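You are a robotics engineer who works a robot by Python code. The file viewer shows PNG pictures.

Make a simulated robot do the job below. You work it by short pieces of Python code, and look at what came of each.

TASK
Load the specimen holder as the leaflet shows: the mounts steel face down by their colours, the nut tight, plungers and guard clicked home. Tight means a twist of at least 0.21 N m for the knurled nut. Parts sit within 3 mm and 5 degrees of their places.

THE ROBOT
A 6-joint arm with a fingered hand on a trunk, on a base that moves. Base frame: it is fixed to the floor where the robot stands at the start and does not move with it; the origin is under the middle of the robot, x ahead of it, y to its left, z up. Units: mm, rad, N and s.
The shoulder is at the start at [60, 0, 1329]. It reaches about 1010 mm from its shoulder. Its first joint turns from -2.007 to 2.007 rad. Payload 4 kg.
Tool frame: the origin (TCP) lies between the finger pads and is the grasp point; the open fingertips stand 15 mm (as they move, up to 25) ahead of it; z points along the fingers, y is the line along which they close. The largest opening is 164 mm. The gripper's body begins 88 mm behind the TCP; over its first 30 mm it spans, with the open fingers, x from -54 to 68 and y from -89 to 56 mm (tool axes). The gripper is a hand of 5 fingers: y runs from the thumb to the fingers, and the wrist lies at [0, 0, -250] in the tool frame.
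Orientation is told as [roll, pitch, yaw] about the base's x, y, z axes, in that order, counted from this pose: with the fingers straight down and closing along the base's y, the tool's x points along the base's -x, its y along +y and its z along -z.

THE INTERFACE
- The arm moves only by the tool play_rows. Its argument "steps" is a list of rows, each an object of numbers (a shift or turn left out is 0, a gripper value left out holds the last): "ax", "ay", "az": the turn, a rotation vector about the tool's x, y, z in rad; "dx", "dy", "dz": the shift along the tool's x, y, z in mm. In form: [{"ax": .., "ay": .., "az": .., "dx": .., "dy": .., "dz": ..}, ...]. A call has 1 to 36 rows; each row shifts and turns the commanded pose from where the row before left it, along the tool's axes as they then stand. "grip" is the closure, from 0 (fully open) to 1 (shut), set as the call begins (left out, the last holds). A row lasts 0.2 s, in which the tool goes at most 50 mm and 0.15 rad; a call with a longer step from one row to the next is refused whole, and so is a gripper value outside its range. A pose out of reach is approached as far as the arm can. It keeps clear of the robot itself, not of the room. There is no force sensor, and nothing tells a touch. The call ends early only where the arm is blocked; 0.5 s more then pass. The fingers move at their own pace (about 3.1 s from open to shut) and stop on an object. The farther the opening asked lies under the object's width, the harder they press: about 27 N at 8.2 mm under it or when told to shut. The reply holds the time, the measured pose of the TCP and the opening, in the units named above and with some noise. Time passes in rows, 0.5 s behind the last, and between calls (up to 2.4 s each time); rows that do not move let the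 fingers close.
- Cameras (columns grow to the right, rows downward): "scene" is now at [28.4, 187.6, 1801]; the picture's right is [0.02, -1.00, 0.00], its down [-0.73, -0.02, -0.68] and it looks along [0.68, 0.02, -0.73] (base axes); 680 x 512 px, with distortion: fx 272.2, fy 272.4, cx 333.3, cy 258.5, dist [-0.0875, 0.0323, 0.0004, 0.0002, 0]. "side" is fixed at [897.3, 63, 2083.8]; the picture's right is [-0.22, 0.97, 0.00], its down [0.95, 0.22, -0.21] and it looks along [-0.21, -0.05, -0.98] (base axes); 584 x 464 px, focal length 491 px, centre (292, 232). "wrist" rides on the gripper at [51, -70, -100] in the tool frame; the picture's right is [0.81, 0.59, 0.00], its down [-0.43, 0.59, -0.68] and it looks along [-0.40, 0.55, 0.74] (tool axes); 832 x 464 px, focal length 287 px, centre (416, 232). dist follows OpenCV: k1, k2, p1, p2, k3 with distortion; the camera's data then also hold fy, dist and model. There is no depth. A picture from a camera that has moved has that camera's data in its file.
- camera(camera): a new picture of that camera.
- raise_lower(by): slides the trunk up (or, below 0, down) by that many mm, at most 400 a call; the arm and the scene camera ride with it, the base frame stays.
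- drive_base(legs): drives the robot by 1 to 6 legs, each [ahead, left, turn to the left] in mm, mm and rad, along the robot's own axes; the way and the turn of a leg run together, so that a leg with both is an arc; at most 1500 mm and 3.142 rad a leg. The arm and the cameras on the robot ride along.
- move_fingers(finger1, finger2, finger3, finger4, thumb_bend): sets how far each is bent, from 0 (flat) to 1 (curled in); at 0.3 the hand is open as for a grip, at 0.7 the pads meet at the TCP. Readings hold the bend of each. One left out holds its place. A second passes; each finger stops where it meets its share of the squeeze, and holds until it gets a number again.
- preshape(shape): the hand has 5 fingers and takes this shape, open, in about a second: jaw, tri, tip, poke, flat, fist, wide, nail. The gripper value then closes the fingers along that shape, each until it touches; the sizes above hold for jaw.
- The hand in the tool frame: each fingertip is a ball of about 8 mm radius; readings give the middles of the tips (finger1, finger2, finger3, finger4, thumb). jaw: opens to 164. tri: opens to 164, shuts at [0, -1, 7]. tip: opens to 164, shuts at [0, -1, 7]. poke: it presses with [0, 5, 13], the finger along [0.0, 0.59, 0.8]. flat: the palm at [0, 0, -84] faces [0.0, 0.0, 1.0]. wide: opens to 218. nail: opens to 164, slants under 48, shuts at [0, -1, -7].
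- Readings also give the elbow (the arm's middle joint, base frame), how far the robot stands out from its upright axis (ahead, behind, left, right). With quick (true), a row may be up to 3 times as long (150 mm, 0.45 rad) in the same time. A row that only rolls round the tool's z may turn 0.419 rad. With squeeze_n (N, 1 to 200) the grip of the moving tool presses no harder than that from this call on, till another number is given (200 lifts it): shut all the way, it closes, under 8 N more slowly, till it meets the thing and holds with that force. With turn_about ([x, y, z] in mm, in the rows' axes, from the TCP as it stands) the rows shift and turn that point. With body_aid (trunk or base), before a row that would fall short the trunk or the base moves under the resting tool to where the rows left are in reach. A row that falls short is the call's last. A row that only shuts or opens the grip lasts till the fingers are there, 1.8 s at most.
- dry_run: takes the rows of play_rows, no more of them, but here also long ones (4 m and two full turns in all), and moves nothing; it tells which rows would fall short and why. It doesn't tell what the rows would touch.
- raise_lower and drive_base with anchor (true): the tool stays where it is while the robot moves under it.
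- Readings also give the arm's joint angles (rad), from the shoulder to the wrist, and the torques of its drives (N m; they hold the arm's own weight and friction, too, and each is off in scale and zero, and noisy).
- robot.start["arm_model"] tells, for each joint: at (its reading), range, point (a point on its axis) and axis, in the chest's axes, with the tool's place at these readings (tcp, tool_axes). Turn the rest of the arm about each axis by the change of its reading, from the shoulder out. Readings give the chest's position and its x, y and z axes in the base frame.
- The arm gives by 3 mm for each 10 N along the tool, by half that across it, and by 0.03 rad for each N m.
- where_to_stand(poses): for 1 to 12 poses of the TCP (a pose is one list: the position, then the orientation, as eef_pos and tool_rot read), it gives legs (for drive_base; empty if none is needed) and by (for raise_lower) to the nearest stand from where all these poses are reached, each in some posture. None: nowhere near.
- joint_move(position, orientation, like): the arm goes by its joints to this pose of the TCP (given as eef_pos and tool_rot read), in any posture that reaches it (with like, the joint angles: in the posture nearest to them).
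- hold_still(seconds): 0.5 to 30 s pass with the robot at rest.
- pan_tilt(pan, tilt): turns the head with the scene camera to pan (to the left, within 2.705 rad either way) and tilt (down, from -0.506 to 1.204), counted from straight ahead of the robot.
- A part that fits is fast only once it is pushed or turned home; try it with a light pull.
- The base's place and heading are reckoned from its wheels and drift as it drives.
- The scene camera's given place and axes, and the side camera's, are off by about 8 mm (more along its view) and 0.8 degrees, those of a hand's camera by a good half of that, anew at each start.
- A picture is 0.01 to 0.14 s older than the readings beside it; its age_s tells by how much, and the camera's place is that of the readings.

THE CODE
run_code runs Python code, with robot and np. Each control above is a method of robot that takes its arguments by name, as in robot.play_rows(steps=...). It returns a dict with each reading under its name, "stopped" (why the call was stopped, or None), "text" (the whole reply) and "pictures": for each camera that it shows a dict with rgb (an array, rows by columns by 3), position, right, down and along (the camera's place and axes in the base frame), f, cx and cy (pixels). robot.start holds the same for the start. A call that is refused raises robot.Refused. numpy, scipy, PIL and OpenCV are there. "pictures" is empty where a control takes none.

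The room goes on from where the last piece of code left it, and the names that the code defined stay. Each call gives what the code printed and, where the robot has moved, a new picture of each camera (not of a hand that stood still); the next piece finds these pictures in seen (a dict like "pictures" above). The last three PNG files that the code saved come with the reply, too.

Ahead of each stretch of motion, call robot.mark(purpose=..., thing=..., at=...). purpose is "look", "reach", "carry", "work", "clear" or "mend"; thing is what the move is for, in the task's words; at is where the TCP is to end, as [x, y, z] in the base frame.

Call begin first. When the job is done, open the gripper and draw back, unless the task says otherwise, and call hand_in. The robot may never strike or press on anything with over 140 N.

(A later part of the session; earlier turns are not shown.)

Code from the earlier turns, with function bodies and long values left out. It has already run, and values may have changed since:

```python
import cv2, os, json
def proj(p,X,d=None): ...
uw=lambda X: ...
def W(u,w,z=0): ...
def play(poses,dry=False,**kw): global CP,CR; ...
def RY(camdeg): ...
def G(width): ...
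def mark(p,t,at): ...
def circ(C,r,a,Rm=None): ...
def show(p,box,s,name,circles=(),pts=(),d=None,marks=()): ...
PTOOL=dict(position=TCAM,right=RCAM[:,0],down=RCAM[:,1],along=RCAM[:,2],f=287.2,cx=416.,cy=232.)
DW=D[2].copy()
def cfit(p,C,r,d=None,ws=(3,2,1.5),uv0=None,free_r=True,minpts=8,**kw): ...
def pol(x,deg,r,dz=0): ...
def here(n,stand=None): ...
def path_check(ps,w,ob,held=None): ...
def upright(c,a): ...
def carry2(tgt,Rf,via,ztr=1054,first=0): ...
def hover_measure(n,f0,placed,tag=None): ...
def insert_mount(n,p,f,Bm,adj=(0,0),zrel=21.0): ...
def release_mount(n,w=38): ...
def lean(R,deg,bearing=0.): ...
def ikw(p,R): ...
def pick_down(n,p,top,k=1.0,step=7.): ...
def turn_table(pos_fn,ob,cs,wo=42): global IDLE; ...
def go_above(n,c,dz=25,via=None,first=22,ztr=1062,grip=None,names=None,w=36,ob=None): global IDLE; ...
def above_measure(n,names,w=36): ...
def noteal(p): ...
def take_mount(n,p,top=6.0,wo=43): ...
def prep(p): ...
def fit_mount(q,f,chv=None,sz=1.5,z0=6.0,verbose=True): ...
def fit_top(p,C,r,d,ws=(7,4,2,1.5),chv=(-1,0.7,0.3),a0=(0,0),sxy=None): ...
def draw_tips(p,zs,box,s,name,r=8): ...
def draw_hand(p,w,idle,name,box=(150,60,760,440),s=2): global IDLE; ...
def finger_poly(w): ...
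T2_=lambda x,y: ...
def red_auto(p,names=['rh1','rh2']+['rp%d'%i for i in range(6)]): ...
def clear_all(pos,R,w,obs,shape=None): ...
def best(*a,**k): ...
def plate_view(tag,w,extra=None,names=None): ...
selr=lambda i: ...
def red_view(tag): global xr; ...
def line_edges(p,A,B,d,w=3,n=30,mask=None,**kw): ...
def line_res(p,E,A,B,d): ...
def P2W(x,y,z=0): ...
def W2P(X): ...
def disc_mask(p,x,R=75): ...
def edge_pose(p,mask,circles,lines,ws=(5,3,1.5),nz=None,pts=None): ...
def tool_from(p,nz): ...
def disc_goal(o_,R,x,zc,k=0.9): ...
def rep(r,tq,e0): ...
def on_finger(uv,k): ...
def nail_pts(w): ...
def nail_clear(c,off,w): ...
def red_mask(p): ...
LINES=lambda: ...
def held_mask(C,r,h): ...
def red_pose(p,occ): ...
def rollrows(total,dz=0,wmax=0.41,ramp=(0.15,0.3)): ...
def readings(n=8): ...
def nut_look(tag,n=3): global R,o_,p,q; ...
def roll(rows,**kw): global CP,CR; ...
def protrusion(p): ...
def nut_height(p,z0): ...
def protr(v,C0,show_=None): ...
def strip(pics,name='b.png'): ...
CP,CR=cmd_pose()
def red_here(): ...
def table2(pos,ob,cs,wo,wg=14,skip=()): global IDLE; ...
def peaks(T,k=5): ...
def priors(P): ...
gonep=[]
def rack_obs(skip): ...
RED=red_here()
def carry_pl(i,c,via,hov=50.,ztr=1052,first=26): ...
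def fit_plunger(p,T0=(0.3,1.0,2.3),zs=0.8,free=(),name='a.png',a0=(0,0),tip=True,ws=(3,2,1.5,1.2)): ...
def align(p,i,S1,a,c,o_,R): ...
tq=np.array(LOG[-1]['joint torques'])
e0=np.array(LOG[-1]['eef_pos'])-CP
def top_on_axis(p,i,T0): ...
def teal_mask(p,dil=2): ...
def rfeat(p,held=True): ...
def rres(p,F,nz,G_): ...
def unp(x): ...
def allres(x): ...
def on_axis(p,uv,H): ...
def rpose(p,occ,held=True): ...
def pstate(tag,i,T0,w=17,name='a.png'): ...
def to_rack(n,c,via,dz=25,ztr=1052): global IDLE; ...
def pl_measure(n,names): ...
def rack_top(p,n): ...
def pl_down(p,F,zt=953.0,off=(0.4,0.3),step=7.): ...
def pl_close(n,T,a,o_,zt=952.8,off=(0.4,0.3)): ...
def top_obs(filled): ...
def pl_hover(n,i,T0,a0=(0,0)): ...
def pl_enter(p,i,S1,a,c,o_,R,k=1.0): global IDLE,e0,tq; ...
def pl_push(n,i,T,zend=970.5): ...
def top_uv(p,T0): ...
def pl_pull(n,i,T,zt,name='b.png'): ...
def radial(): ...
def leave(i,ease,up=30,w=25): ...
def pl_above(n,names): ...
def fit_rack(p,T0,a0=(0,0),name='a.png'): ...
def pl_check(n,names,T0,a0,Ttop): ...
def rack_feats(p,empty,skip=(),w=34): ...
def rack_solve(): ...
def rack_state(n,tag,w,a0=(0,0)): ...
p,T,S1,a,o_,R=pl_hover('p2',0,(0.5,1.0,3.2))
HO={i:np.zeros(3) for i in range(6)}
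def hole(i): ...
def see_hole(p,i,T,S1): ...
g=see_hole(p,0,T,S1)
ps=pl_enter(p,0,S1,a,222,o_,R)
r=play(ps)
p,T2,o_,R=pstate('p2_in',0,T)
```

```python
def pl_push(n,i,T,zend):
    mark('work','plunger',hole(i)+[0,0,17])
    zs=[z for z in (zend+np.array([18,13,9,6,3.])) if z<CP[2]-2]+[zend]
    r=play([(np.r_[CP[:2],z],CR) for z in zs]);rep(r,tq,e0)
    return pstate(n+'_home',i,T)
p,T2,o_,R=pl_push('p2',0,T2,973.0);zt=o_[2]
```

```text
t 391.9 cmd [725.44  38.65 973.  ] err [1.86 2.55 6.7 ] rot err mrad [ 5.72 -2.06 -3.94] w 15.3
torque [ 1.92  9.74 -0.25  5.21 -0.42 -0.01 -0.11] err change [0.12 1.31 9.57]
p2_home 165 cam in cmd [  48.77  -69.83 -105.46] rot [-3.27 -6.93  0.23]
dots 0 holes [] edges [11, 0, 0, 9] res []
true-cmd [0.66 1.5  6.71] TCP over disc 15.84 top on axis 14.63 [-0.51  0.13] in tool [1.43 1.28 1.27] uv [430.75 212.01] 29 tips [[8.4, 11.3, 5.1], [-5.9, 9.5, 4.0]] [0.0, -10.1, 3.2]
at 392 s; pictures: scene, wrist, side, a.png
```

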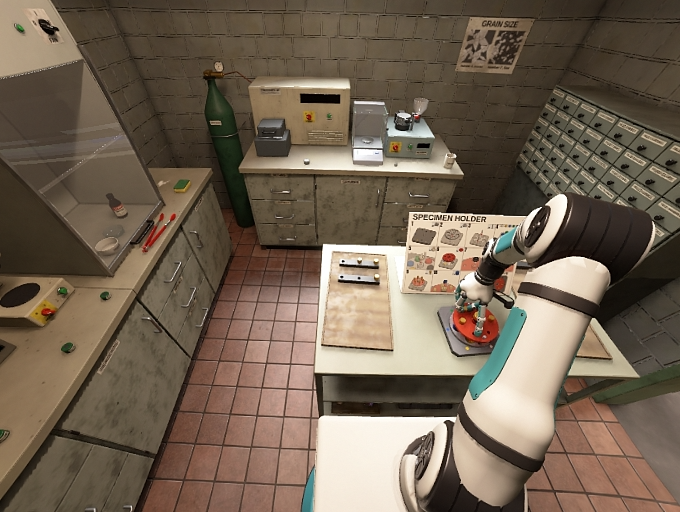

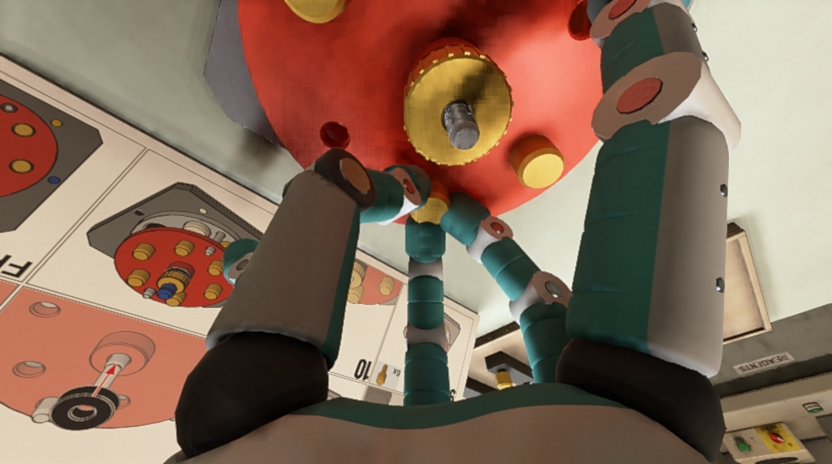

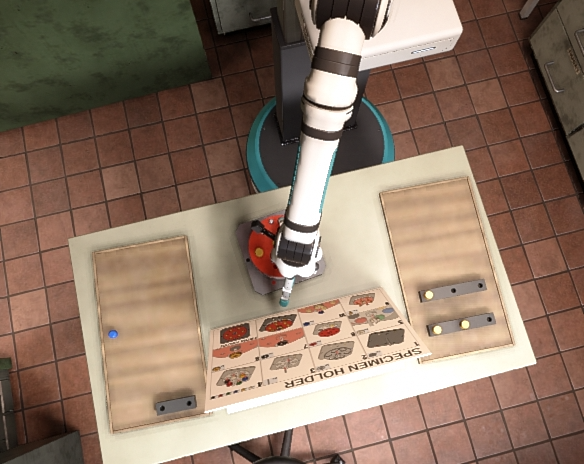

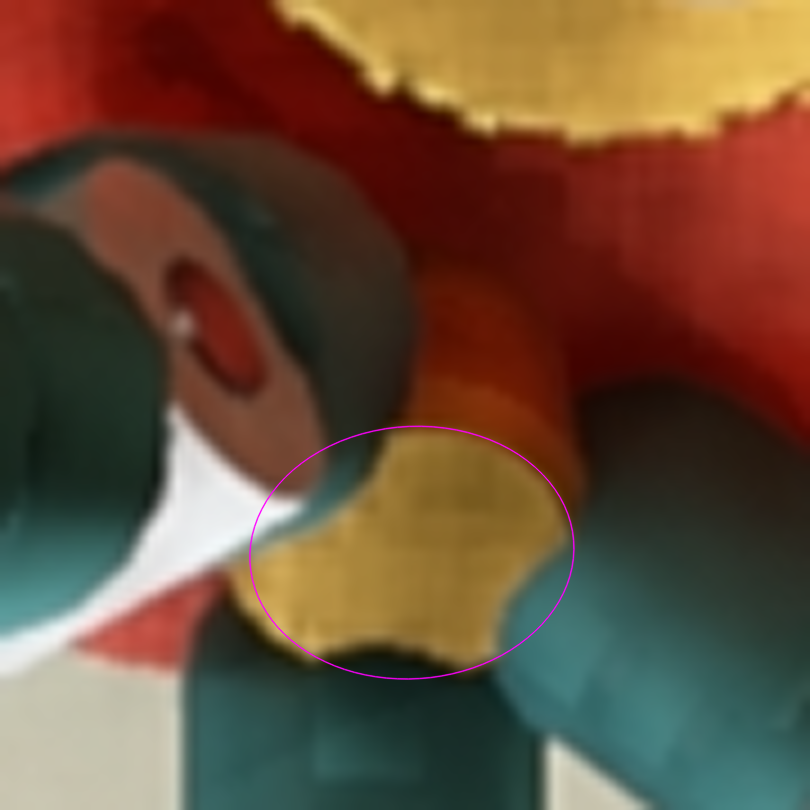

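```python
def pl_pull(n,i,T,zt,name='b.png',out=0.4):
    z=zt+4.2;P_=CP+out*radial()
    r=play([(np.r_[P_[:2],zz],CR) for zz in (CP[2]+4.5,z-3,z-1,z)]);dq=rep(r,tq,e0)
    print('pull N about',round(-(dq[1]-dq[5]*1.1)/0.36,1),'side N',round(dq[5]/0.25,1),round(dq[0]/0.55,1))
    return pstate(n+'_pull',i,T,name=name)
p,T2,o_,R=pl_pull('p2',0,T2,zt)
```

```text
t 392.8 cmd [725.84  38.64 983.91] err [ 1.16  0.86 -4.71] rot err mrad [ 2.25  3.23 -2.87] w 14.5
torque [ 1.32 -1.73  0.16  0.31 -0.32  0.61 -0.08] err change [-0.58 -0.38 -1.84]
pull N about 6.7 side N 2.4 2.4
p2_pull 166 cam in cmd [ 47.79 -69.29 -96.88] rot [-4.54 -1.78  2.97]
dots 0 holes [] edges [9, 0, 0, 5] res []
true-cmd [ 0.39  1.62 -3.46] TCP over disc 16.58 top on axis 14.89 [ 0.05 -0.01] in tool [1.05 0.92 1.73] uv [429.58 211.24] 30 tips [[6.8, 10.6, 5.7], [-6.7, 9.1, 3.7]] [0.0, -10.1, 3.2]
at 393 s; pictures: scene, wrist, side, b.png
```

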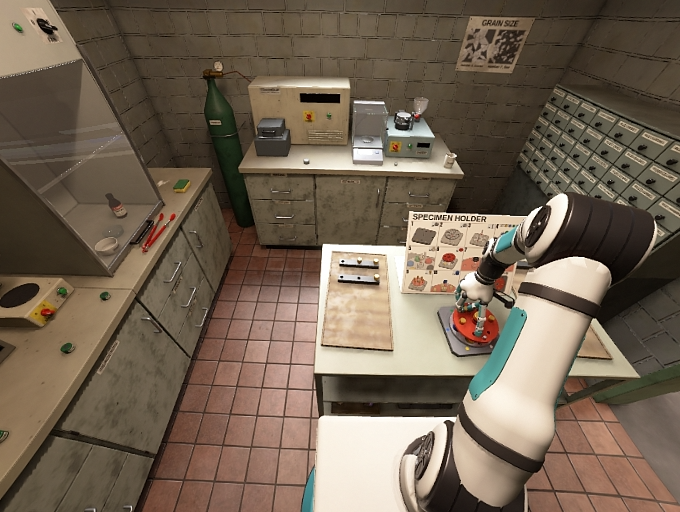

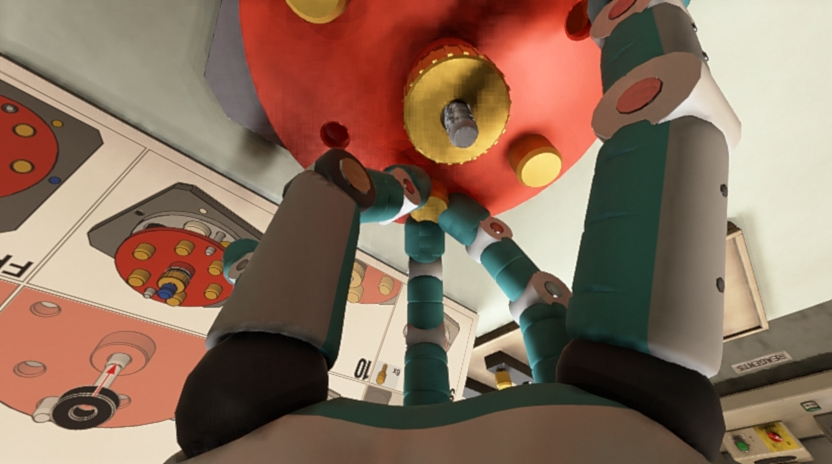

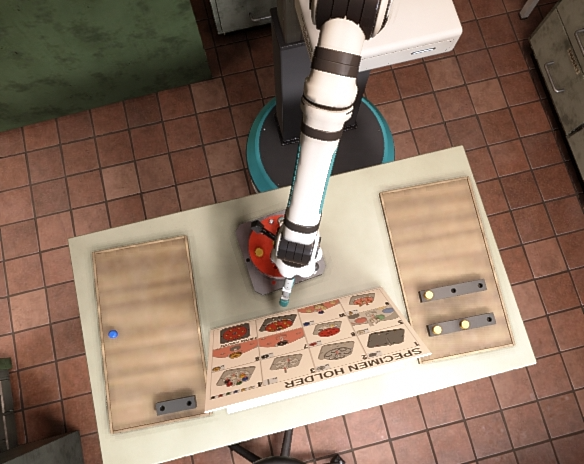

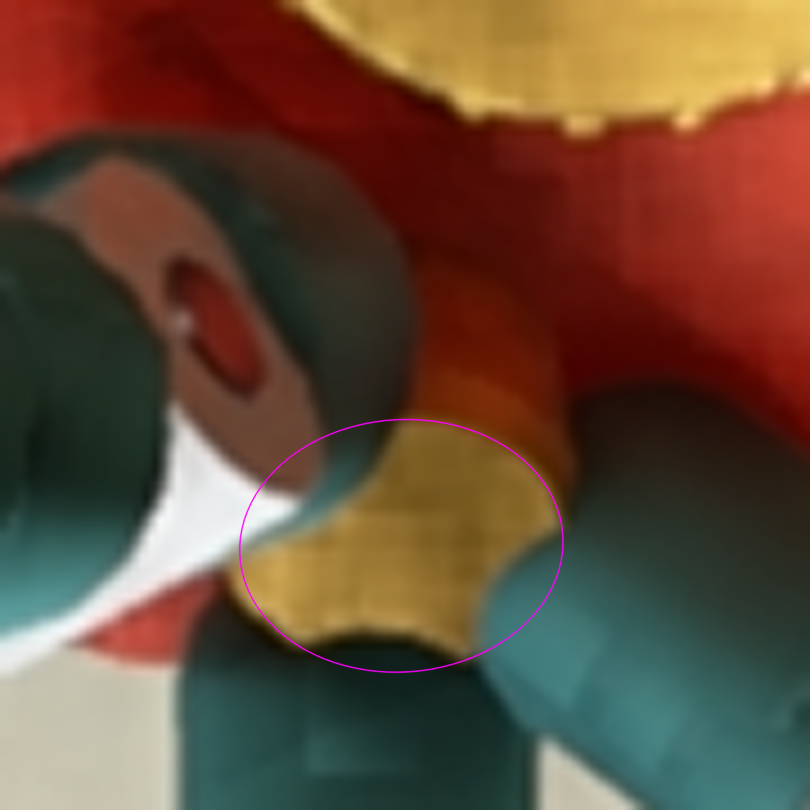

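```python
r=leave(0,2.6)
ps=to_rack('p5',139,[(W(670,-150,1054),RY(200),60),(W(690,25,1054),RY(170),100)],ztr=1050)
print(clear_all(here('p5')+[0,0,4],RY(139),34,rack_obs(['p5'])))
print(np.array([uw(p_[0]) for p_ in ps]).round(0).tolist())
for n in ('p5','p4','p1'):
    print(n,peaks(table2(here(n)+[0,0,4.5],{k:v for k,v in rack_obs([n]+{'p5':[],'p4':['p5'],'p1':['p5','p4']}[n]).items() if k[:4]!='rack'},np.arange(40,200,3),34),4))
```

```text
t 394.5 cmd [ 725.84   38.64 1011.31] err [ 0.06  1.06 -2.21] rot err mrad [ 1.29  2.97 -2.84] w 24.2
q0_left 167 cam in cmd [ 49.96 -69.44 -98.6 ] rot [-2.6  -0.67  3.88]
dots 0 holes [5] edges [11, 8, 0, 10] res [[-0.1, 0.1]]
left at (np.float64(14.46), array([ 0.25, -0.07])) 35 0.2
16 rows; least clearances [('nut', (13.4, 1)), ('p5', (14.2, 16)), ('leaf', (21.1, 13)), ('stud', (21.3, 1)), ('q0', (24.6, 1)), ('rack2', (29.9, 16))]
{'leaf': 24.2, 'p1': 45.3, 'p4': 33.2, 'rack1': 32.7, 'rack2': 9.4, 'stud': 331.8, 'nut': 319.2, 'disc': 262.8, 'hA': 377.2, 'hB': 288.7, 'q1': 294.3, 'q4': 362.0, 'q0': 277.5}
[[665.0, -294.0, 1027.0], [666.0, -272.0, 1050.0], [667.0, -227.0, 1052.0], [669.0, -181.0, 1053.0], [672.0, -137.0, 1054.0], [676.0, -95.0, 1054.0], [681.0, -53.0, 1054.0], [696.0, -14.0, 1053.0], [727.0, 16.0, 1049.0], [769.0, 31.0, 1045.0], [814.0, 37.0, 1039.0], [859.0, 41.0, 1034.0], [894.0, 44.0, 1021.0], [903.0, 45.0, 996.0], [903.0, 45.0, 979.0], [903.0, 45.0, 974.0]]
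p5 [(190, [('p4', 26.6), ('leaf', 28.7)]), (133, [('p4', 24.4), ('p1', 25.8)]), (52, [('p4', 23.0), ('p1', 46.3)])]
p4 [(43, [('leaf', 17.3), ('p1', 20.0)]), (100, [('leaf', 12.9), ('p1', 29.7)]), (199, [('leaf', -9.7), ('p1', 3.9)])]
p1 [(61, [('leaf', 31.8), ('disc', 225.3)]), (121, [('leaf', 24.4), ('disc', 163.2)]), (199, [('leaf', -20.5), ('disc', 218.6)])]
at 394 s; pictures: scene, wrist, side, b.png
```

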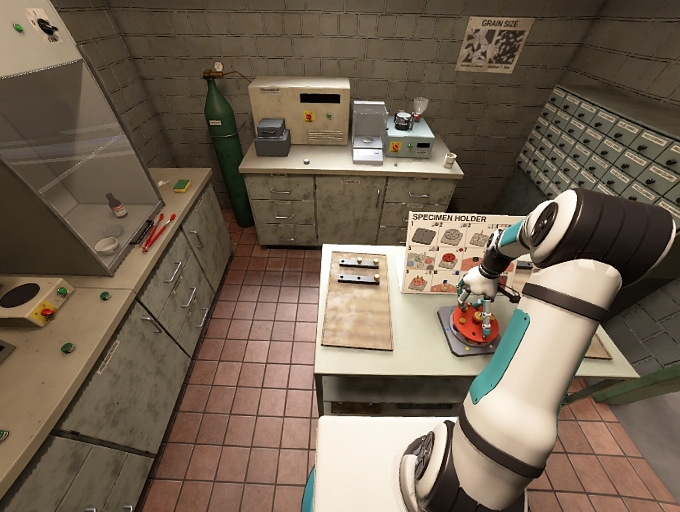

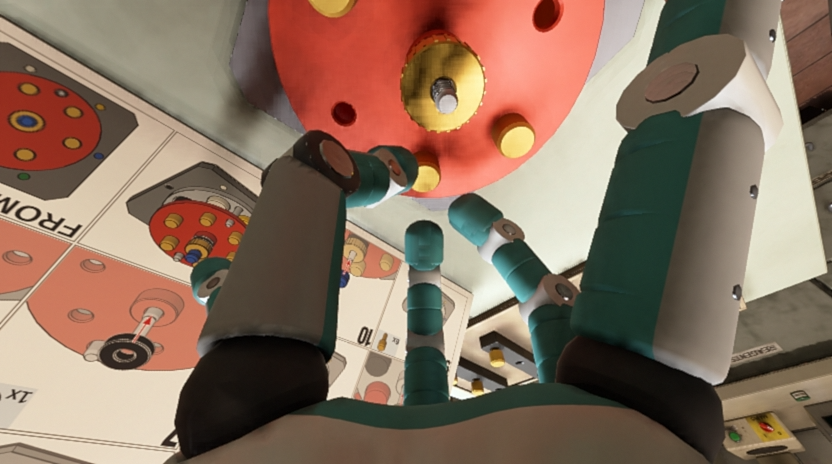

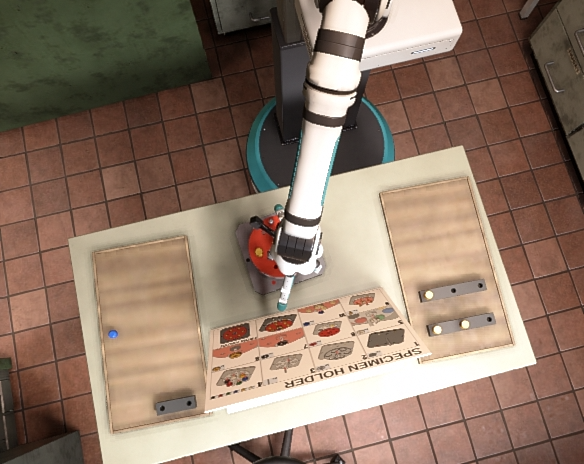

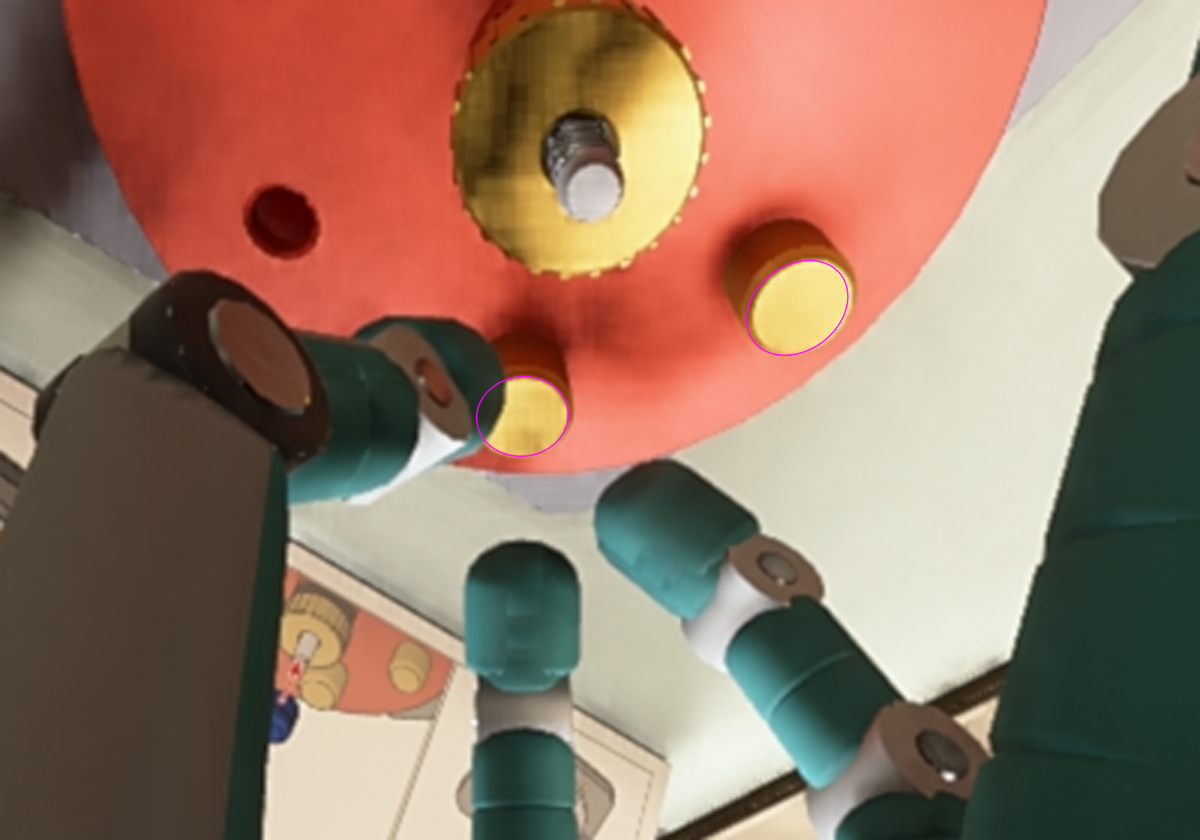

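```python
ps=to_rack('p5',133,[(W(670,-150,1054),RY(200),60),(W(690,45,1054),RY(165),100)],ztr=1050)
mark('reach','plunger',here('p5')+[0,0,4.5])
r=play(ps,grip=G(34))
p,T,a,o_,R=rack_state('p5','above',34)
```

```text
17 rows; least clearances [('nut', (13.3, 1)), ('p5', (14.2, 17)), ('stud', (21.3, 1)), ('q0', (24.5, 1)), ('leaf', (29.6, 15)), ('rack2', (29.7, 17))]
t 398.9 cmd [784.96 447.77 974.01] err [-1.16 -1.27 -1.91] rot err mrad [-3.16  0.14 -0.3 ] w 34.3
p5_above 168 cam in cmd [ 50.18 -71.12 -99.59] rot [ 0.71 -7.34  0.44]
p5_above {'t1': [215.6, 162.6], 'h2': [302.4, 44.1], 't5': [427.0, 186.5], 'h6': [531.9, 78.9]}
true z 972.56 true-cmd [-0.46 -0.36 -1.44]
top [ 0.51  0.86 22.26] tilt deg [-0.9 -0.6] foot [-0.09  0.45 60.76] [34, 21, 22]
at 399 s; pictures: scene, wrist, side, a.png
```

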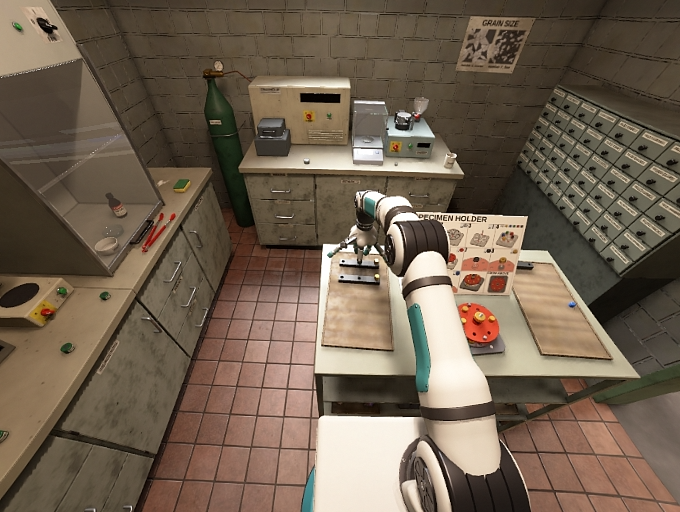

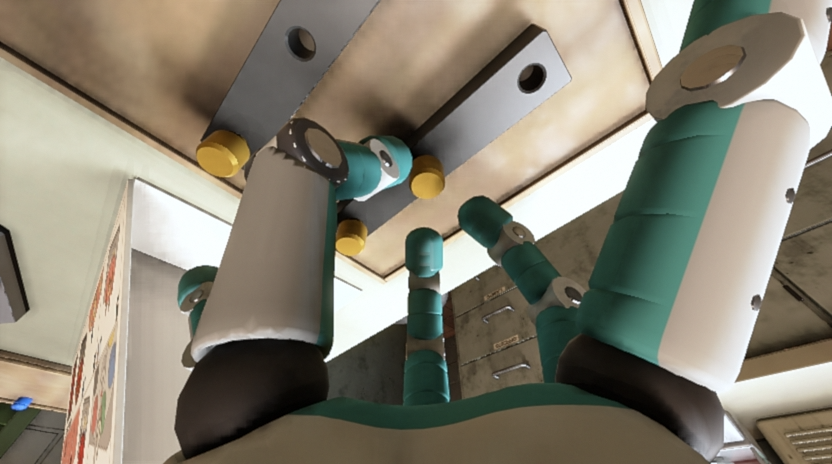

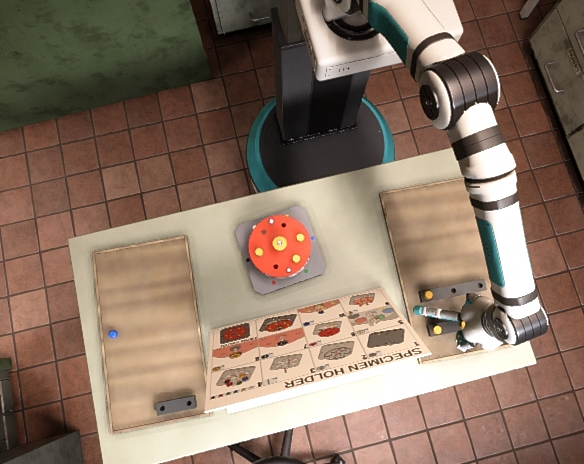

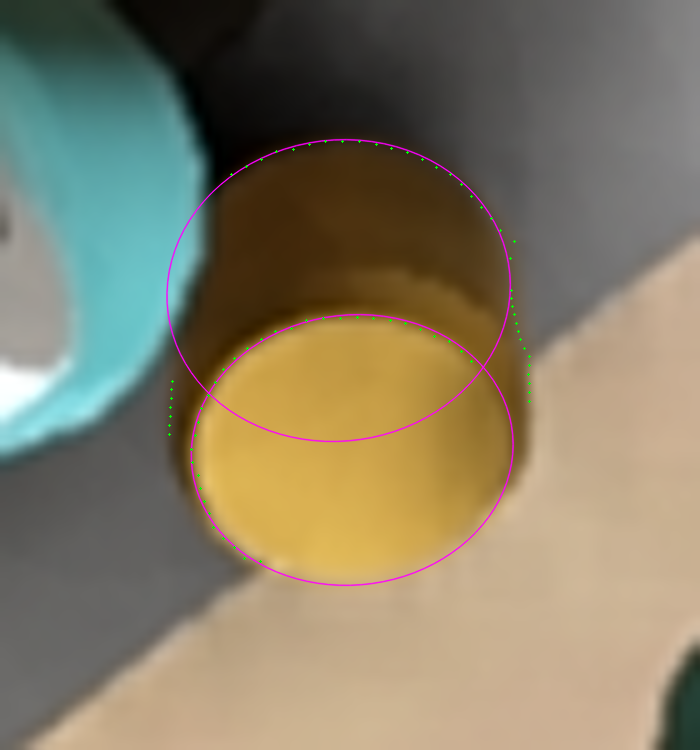

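```python
def pl_down2(T,a,o_,R,zt=953.6,off=(0.4,0.0),step=7.):
    F=o_+R@(T+20*a);err=0.45*(o_-CP)+0.55*np.array([0.7,0.1,-2.2])
    t=np.r_[(F-R@np.r_[off,0])[:2],zt]-err;t1=np.r_[t[:2],CP[2]-2]
    nn=int(np.ceil((t1[2]-t[2])/step))
    return [(t1,CR)]+[(t1+(t-t1)*(i+1)/nn,CR) for i in range(nn)]
r=play(pl_down2(T,a,o_,R),grip=G(34))
p,T,a,o_,R=rack_state('p5','down',34,a[:2])
```

```text
t 400.1 cmd [785.02 447.29 955.46] err [ 0.08 -0.09 -1.16] rot err mrad [-3.16  0.14 -0.3 ] w 34.3
p5_down 169 cam in cmd [ 50.51 -67.24 -99.84] rot [ 2.72 -6.44  0.37]
p5_down {'t1': [190.1, 181.3], 'h2': [284.7, 49.7], 't5': [425.7, 206.1], 'h6': [542.9, 88.4]}
true z 954.37 true-cmd [ 1.26  0.69 -1.09]
top [ 0.27 -0.95  4.07] tilt deg [1.3 1.3] foot [ 1.14 -0.07 42.55] [46, 28, 27]
at 400 s; pictures: scene, wrist, side, a.png
```

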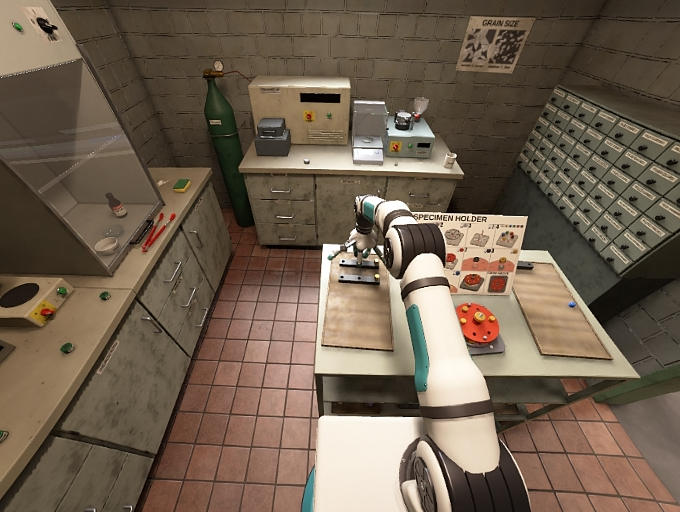

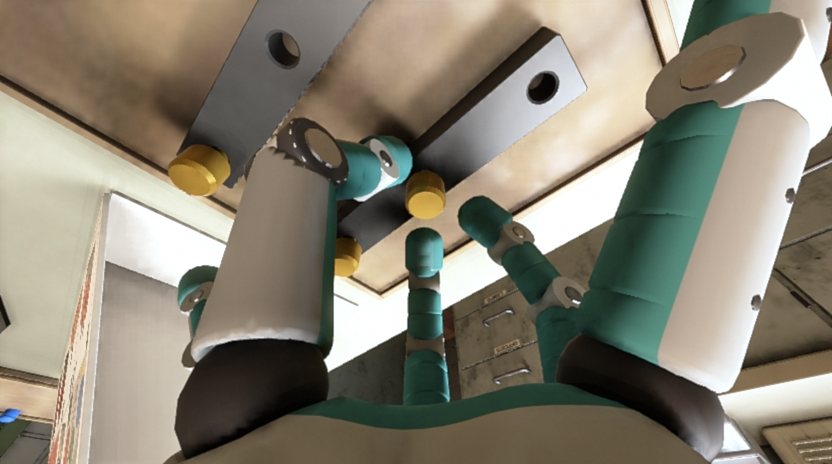

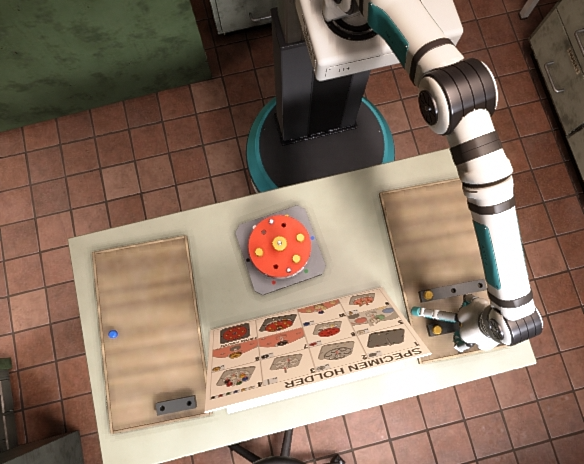

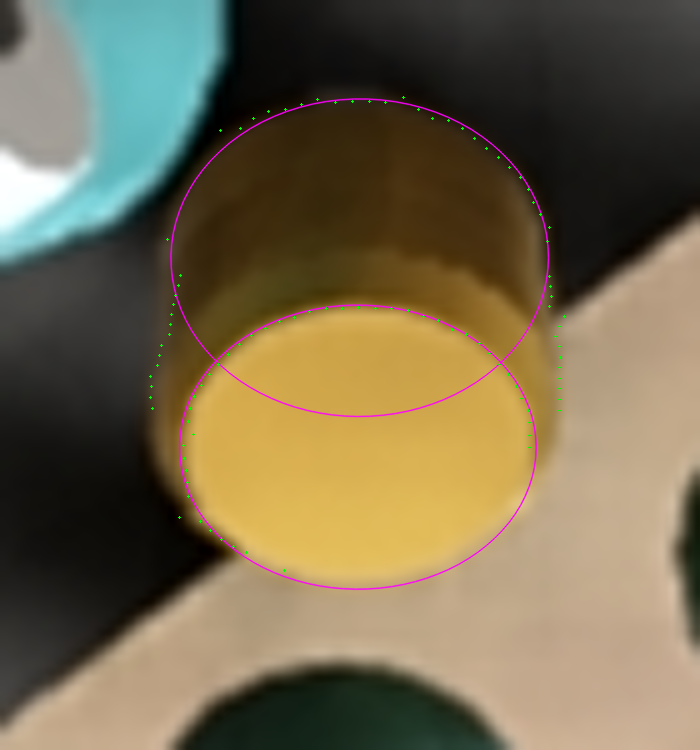

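```python
def pl_close2(n,T,a,o_,zt=953.6,off=(0.4,-0.2)):
    Ft=T+20*a;e=(o_-CP)[2];t=CP+CR@np.r_[Ft[:2]-np.array(off),0];t[2]=zt-(0.65*e+0.35*-2.2)
    r=play([(t,CR)]*4,grip=1.0,squeeze_n=27);print(r['fingertips'])
    return rack_state(n,'grip',17,a[:2])
p,T,a,o_,R=pl_close2('p5',T,a,o_)
ps=carry_pl(2,120,[(W(700,45,1054),RY(128),110),(W(600,-200,1056),RY(120),40)],ztr=1050,hov=51)
for IDLE in (0,0.28): path_check(ps,16,{k:v for k,v in rack_obs(['p5']).items() if k!='rack2'},held=(5,42))
IDLE=0;print(np.array([uw(p_[0]) for p_ in ps]).round(0).tolist())
```

```text
t 402.0 cmd [784.65 447.52 955.08] err [ 1.05  0.38 -0.98] rot err mrad [-3.16  0.14 -0.3 ] w 13.8
[[100.9, -32.1, -1.3], [9.4, 12.1, 6.5], [-9.6, 12.3, 6.2], [-100.3, -31.9, -0.4], [-0.8, -13.5, 5.7]]
p5_grip 170 cam in cmd [ 50.66 -68.58 -99.42] rot [ 2.6  -6.45  0.05]
p5_grip {'t1': [189.7, 183.4], 'h2': [284.2, 52.3], 'h6': [542.4, 90.7]}
true z 953.7 true-cmd [ 1.02  0.86 -1.38]
top [-0.31  0.7   3.4 ] tilt deg [ 0.6 -1.5] foot [ 0.12 -0.28 41.89] [60, 17, 17]
20 rows; least clearances [('disc', (9.5, 20)), ('nut', (15.0, 20)), ('stud', (19.5, 20)), ('hA', (20.3, 20)), ('leaf', (29.5, 1)), ('q1', (30.6, 20))]
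20 rows; least clearances [('disc', (9.5, 20)), ('nut', (15.0, 20)), ('stud', (19.5, 20)), ('hA', (20.3, 20)), ('p1', (25.5, 1)), ('p4', (25.5, 1))]
[[902.0, 45.0, 959.0], [902.0, 45.0, 969.0], [902.0, 45.0, 981.0], [902.0, 45.0, 996.0], [881.0, 45.0, 1020.0], [839.0, 45.0, 1028.0], [796.0, 45.0, 1036.0], [754.0, 38.0, 1043.0], [715.0, 20.0, 1049.0], [684.0, -10.0, 1053.0], [662.0, -48.0, 1055.0], [646.0, -88.0, 1055.0], [629.0, -128.0, 1055.0], [613.0, -168.0, 1056.0], [599.0, -209.0, 1056.0], [589.0, -252.0, 1057.0], [582.0, -287.0, 1056.0], [579.0, -299.0, 1036.0], [579.0, -299.0, 1020.0], [579.0, -299.0, 1015.0]]
at 402 s; pictures: scene, wrist, side, a.png
```

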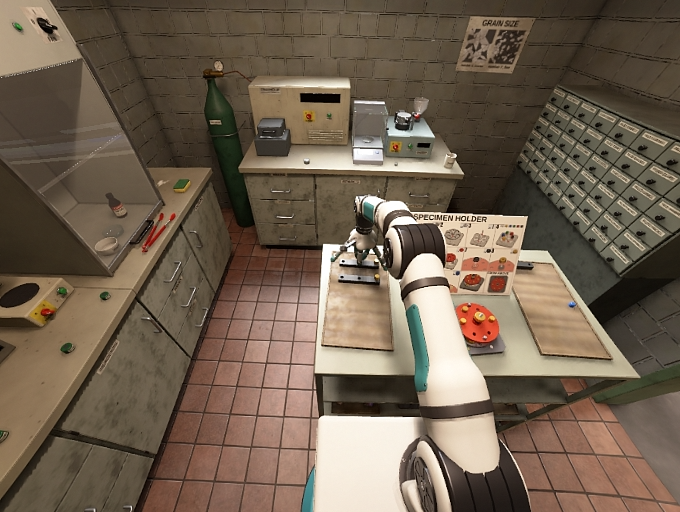

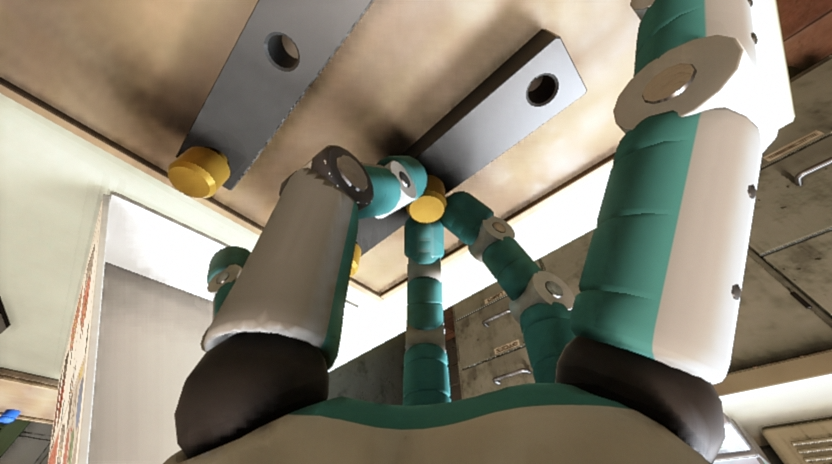

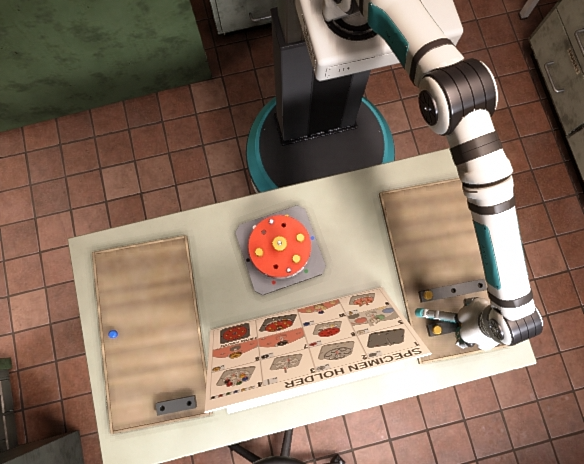

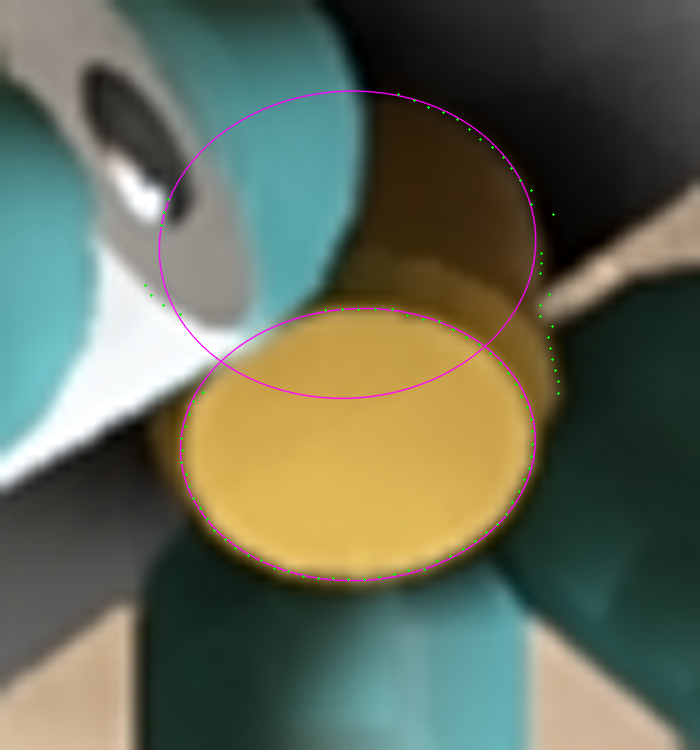

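```python
mark('carry','plunger',hole(2)+[0,0,17])
r=play(ps);gonep.append('p5')
p,T,S1,a,o_,R=pl_hover('p5',2,(0,1.3,3.4))
g=see_hole(p,2,T,S1)
```

```text
t 406.9 cmd [ 651.95   -4.93 1014.87] err [ 0.85  0.03 -2.77] rot err mrad [-2.4   7.89 -1.42] w 13.9
[0.28, 0.67, 0.67, 0.23, 0.67] [[88.1, -28.2, 6.8], [9.4, 12.1, 6.5], [-8.5, 11.3, 5.2], [-94.1, -30.4, 4.0], [-0.8, -13.5, 5.7]] [0.93, -18.0, 0.67, -7.1, 0.0, 0.03, 0.01]
p5_hover 171 cam in cmd [ 49.59 -68.3  -98.43] rot [ 5.18 -4.73 -0.02]
dots 2 holes [3] edges [0, 42, 27, 0] res [[-0.1, -0.2], [0.2, -0.3], [-0.7, 2.0]]
top [-0.4   1.77  4.48] tip [-0.93  1.58 42.17] tilt deg [-0.8 -0.3] {} [21, 14, 17, 14, 11] e 0.21
true-cmd [-0.32  0.78 -2.94] hole in tool [-0.75  0.58 48.06] uv [423.84 162.12]
hole offset [-0.07 -0.23] r 6.03 19 0.18
at 407 s; pictures: scene, wrist, side, a.png, b.png, c.png
```

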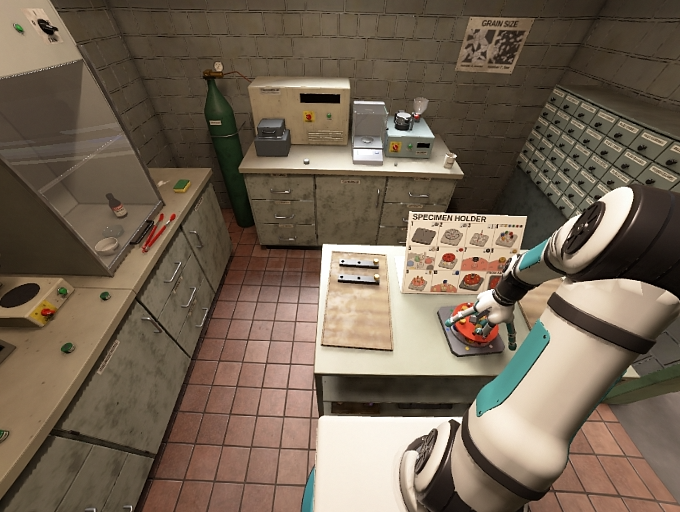

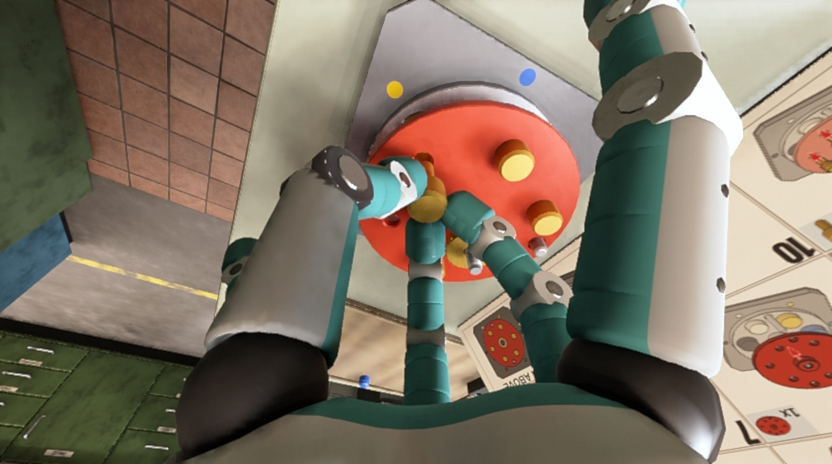

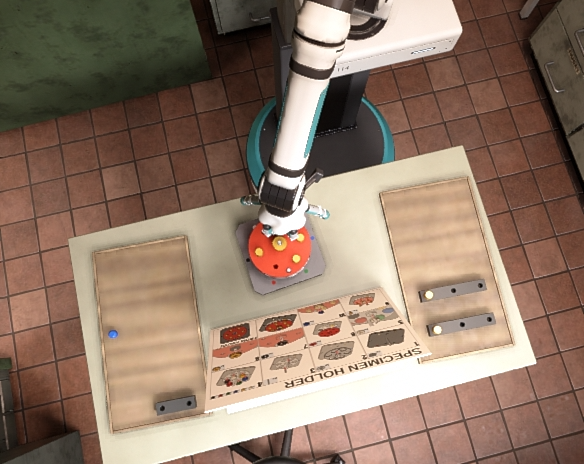

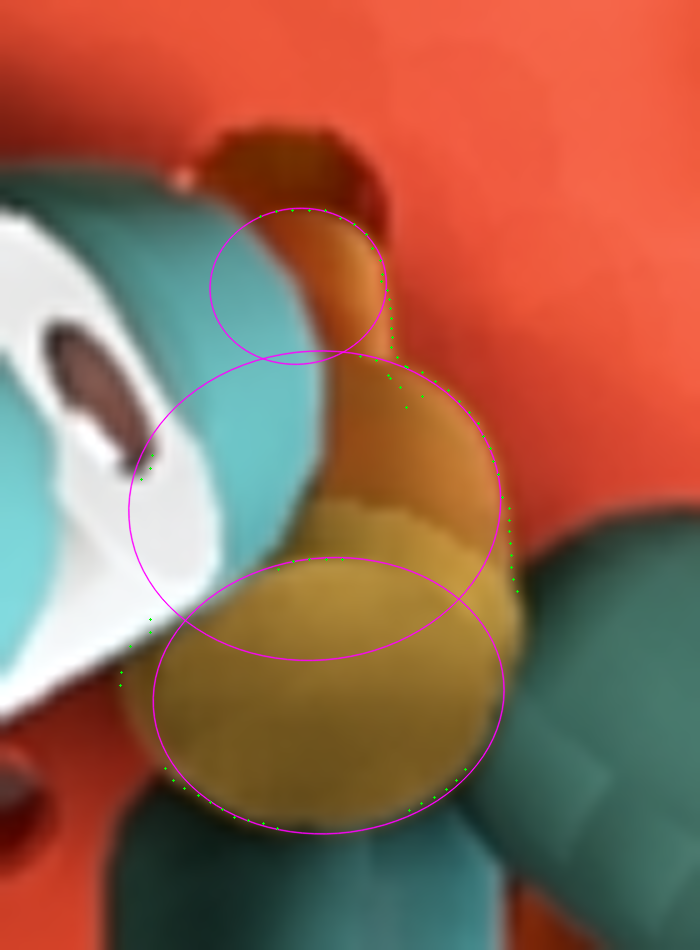

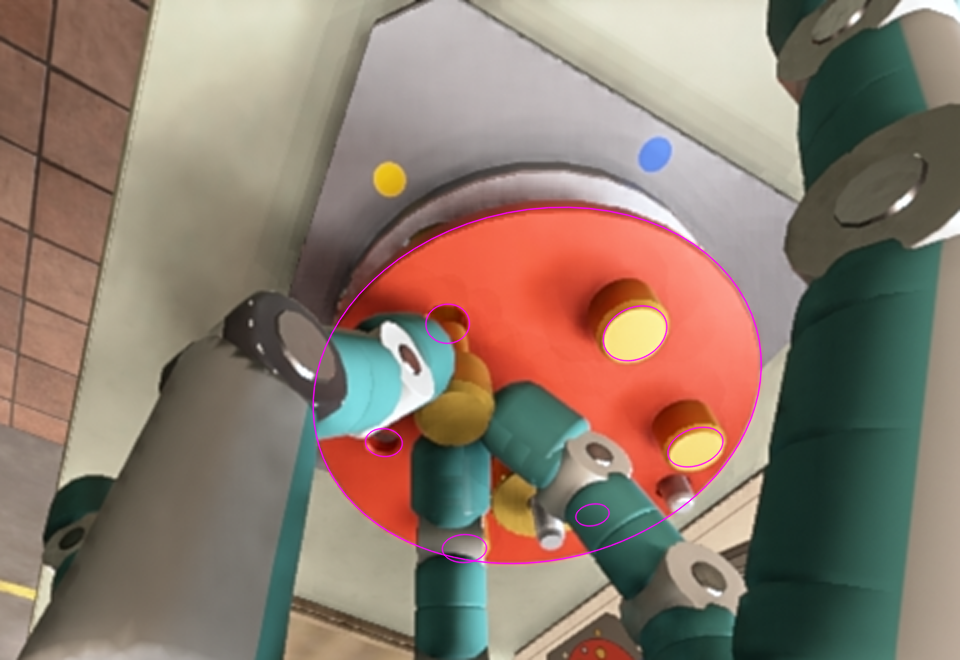

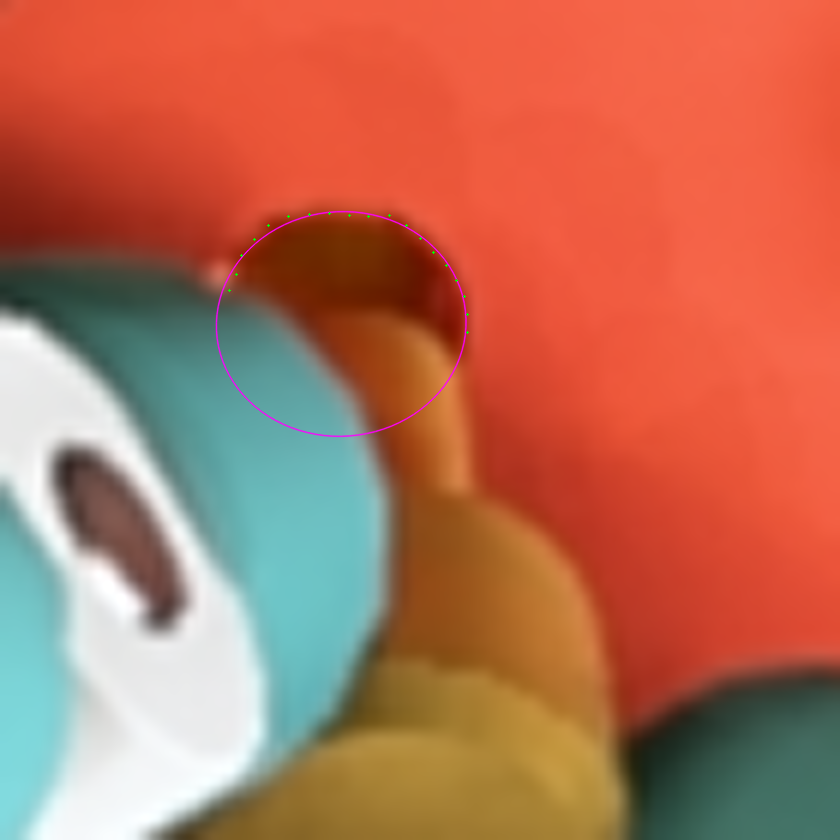

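```python
HO[2]=g[0]-hole(2)
T,S1,a=fit_plunger(p,T0=(0,1.3,3.5),zs=0.3)
ps=pl_enter(p,2,S1,a,120,o_,R)
r=play(ps);rep(r,tq,e0)
p,T2,o_,R=pstate('p5_in',2,T)
```

```text
top [-0.35  1.7   4.37] tip [-0.9   1.54 42.07] tilt deg [-0.8 -0.2] {} [21, 14, 17, 14, 11] e 0.19
shift [-1.49 -0.81 -5.99] [-0.01  0.02 -0.  ]
{'leaf': 169.0, 'stud': 16.9, 'nut': 4.4, 'disc': 1.4, 'hA': 11.6, 'hB': 63.6, 'q1': 8.0, 'q4': 34.7, 'q0': 35.1}
{'leaf': 169.0, 'stud': 16.9, 'nut': 4.4, 'disc': 1.4, 'hA': 11.6, 'hB': 63.6, 'q1': 8.0, 'q4': 34.7, 'q0': 35.1}
t 408.6 cmd [650.46  -5.74 996.87] err [-0.16 -1.96 -2.07] rot err mrad [-2.86  7.45 -0.43] w 13.8
torque [ 1.31  0.61  0.39 -0.08  0.05  0.    0.04] err change [-1.01 -1.99  0.69]
p5_in 172 cam in cmd [  49.22  -68.44 -100.51] rot [ 5.35 -4.97 -0.01]
dots 2 holes [3] edges [0, 40, 26, 0] res [[-0.0, -0.3], [0.2, -0.2], [-1.8, 1.2]]
true-cmd [ 0.29  0.05 -1.84] TCP over disc 31.16 top on axis 27.3 [-1.08 -1.89] in tool [-1.42 -0.04  3.84] uv [423.89 209.55] 11 tips [[6.9, 10.2, 4.9], [-7.0, 9.9, 3.9]] [0.1, -11.2, 4.4]
at 409 s; pictures: scene, wrist, side, a.png
```

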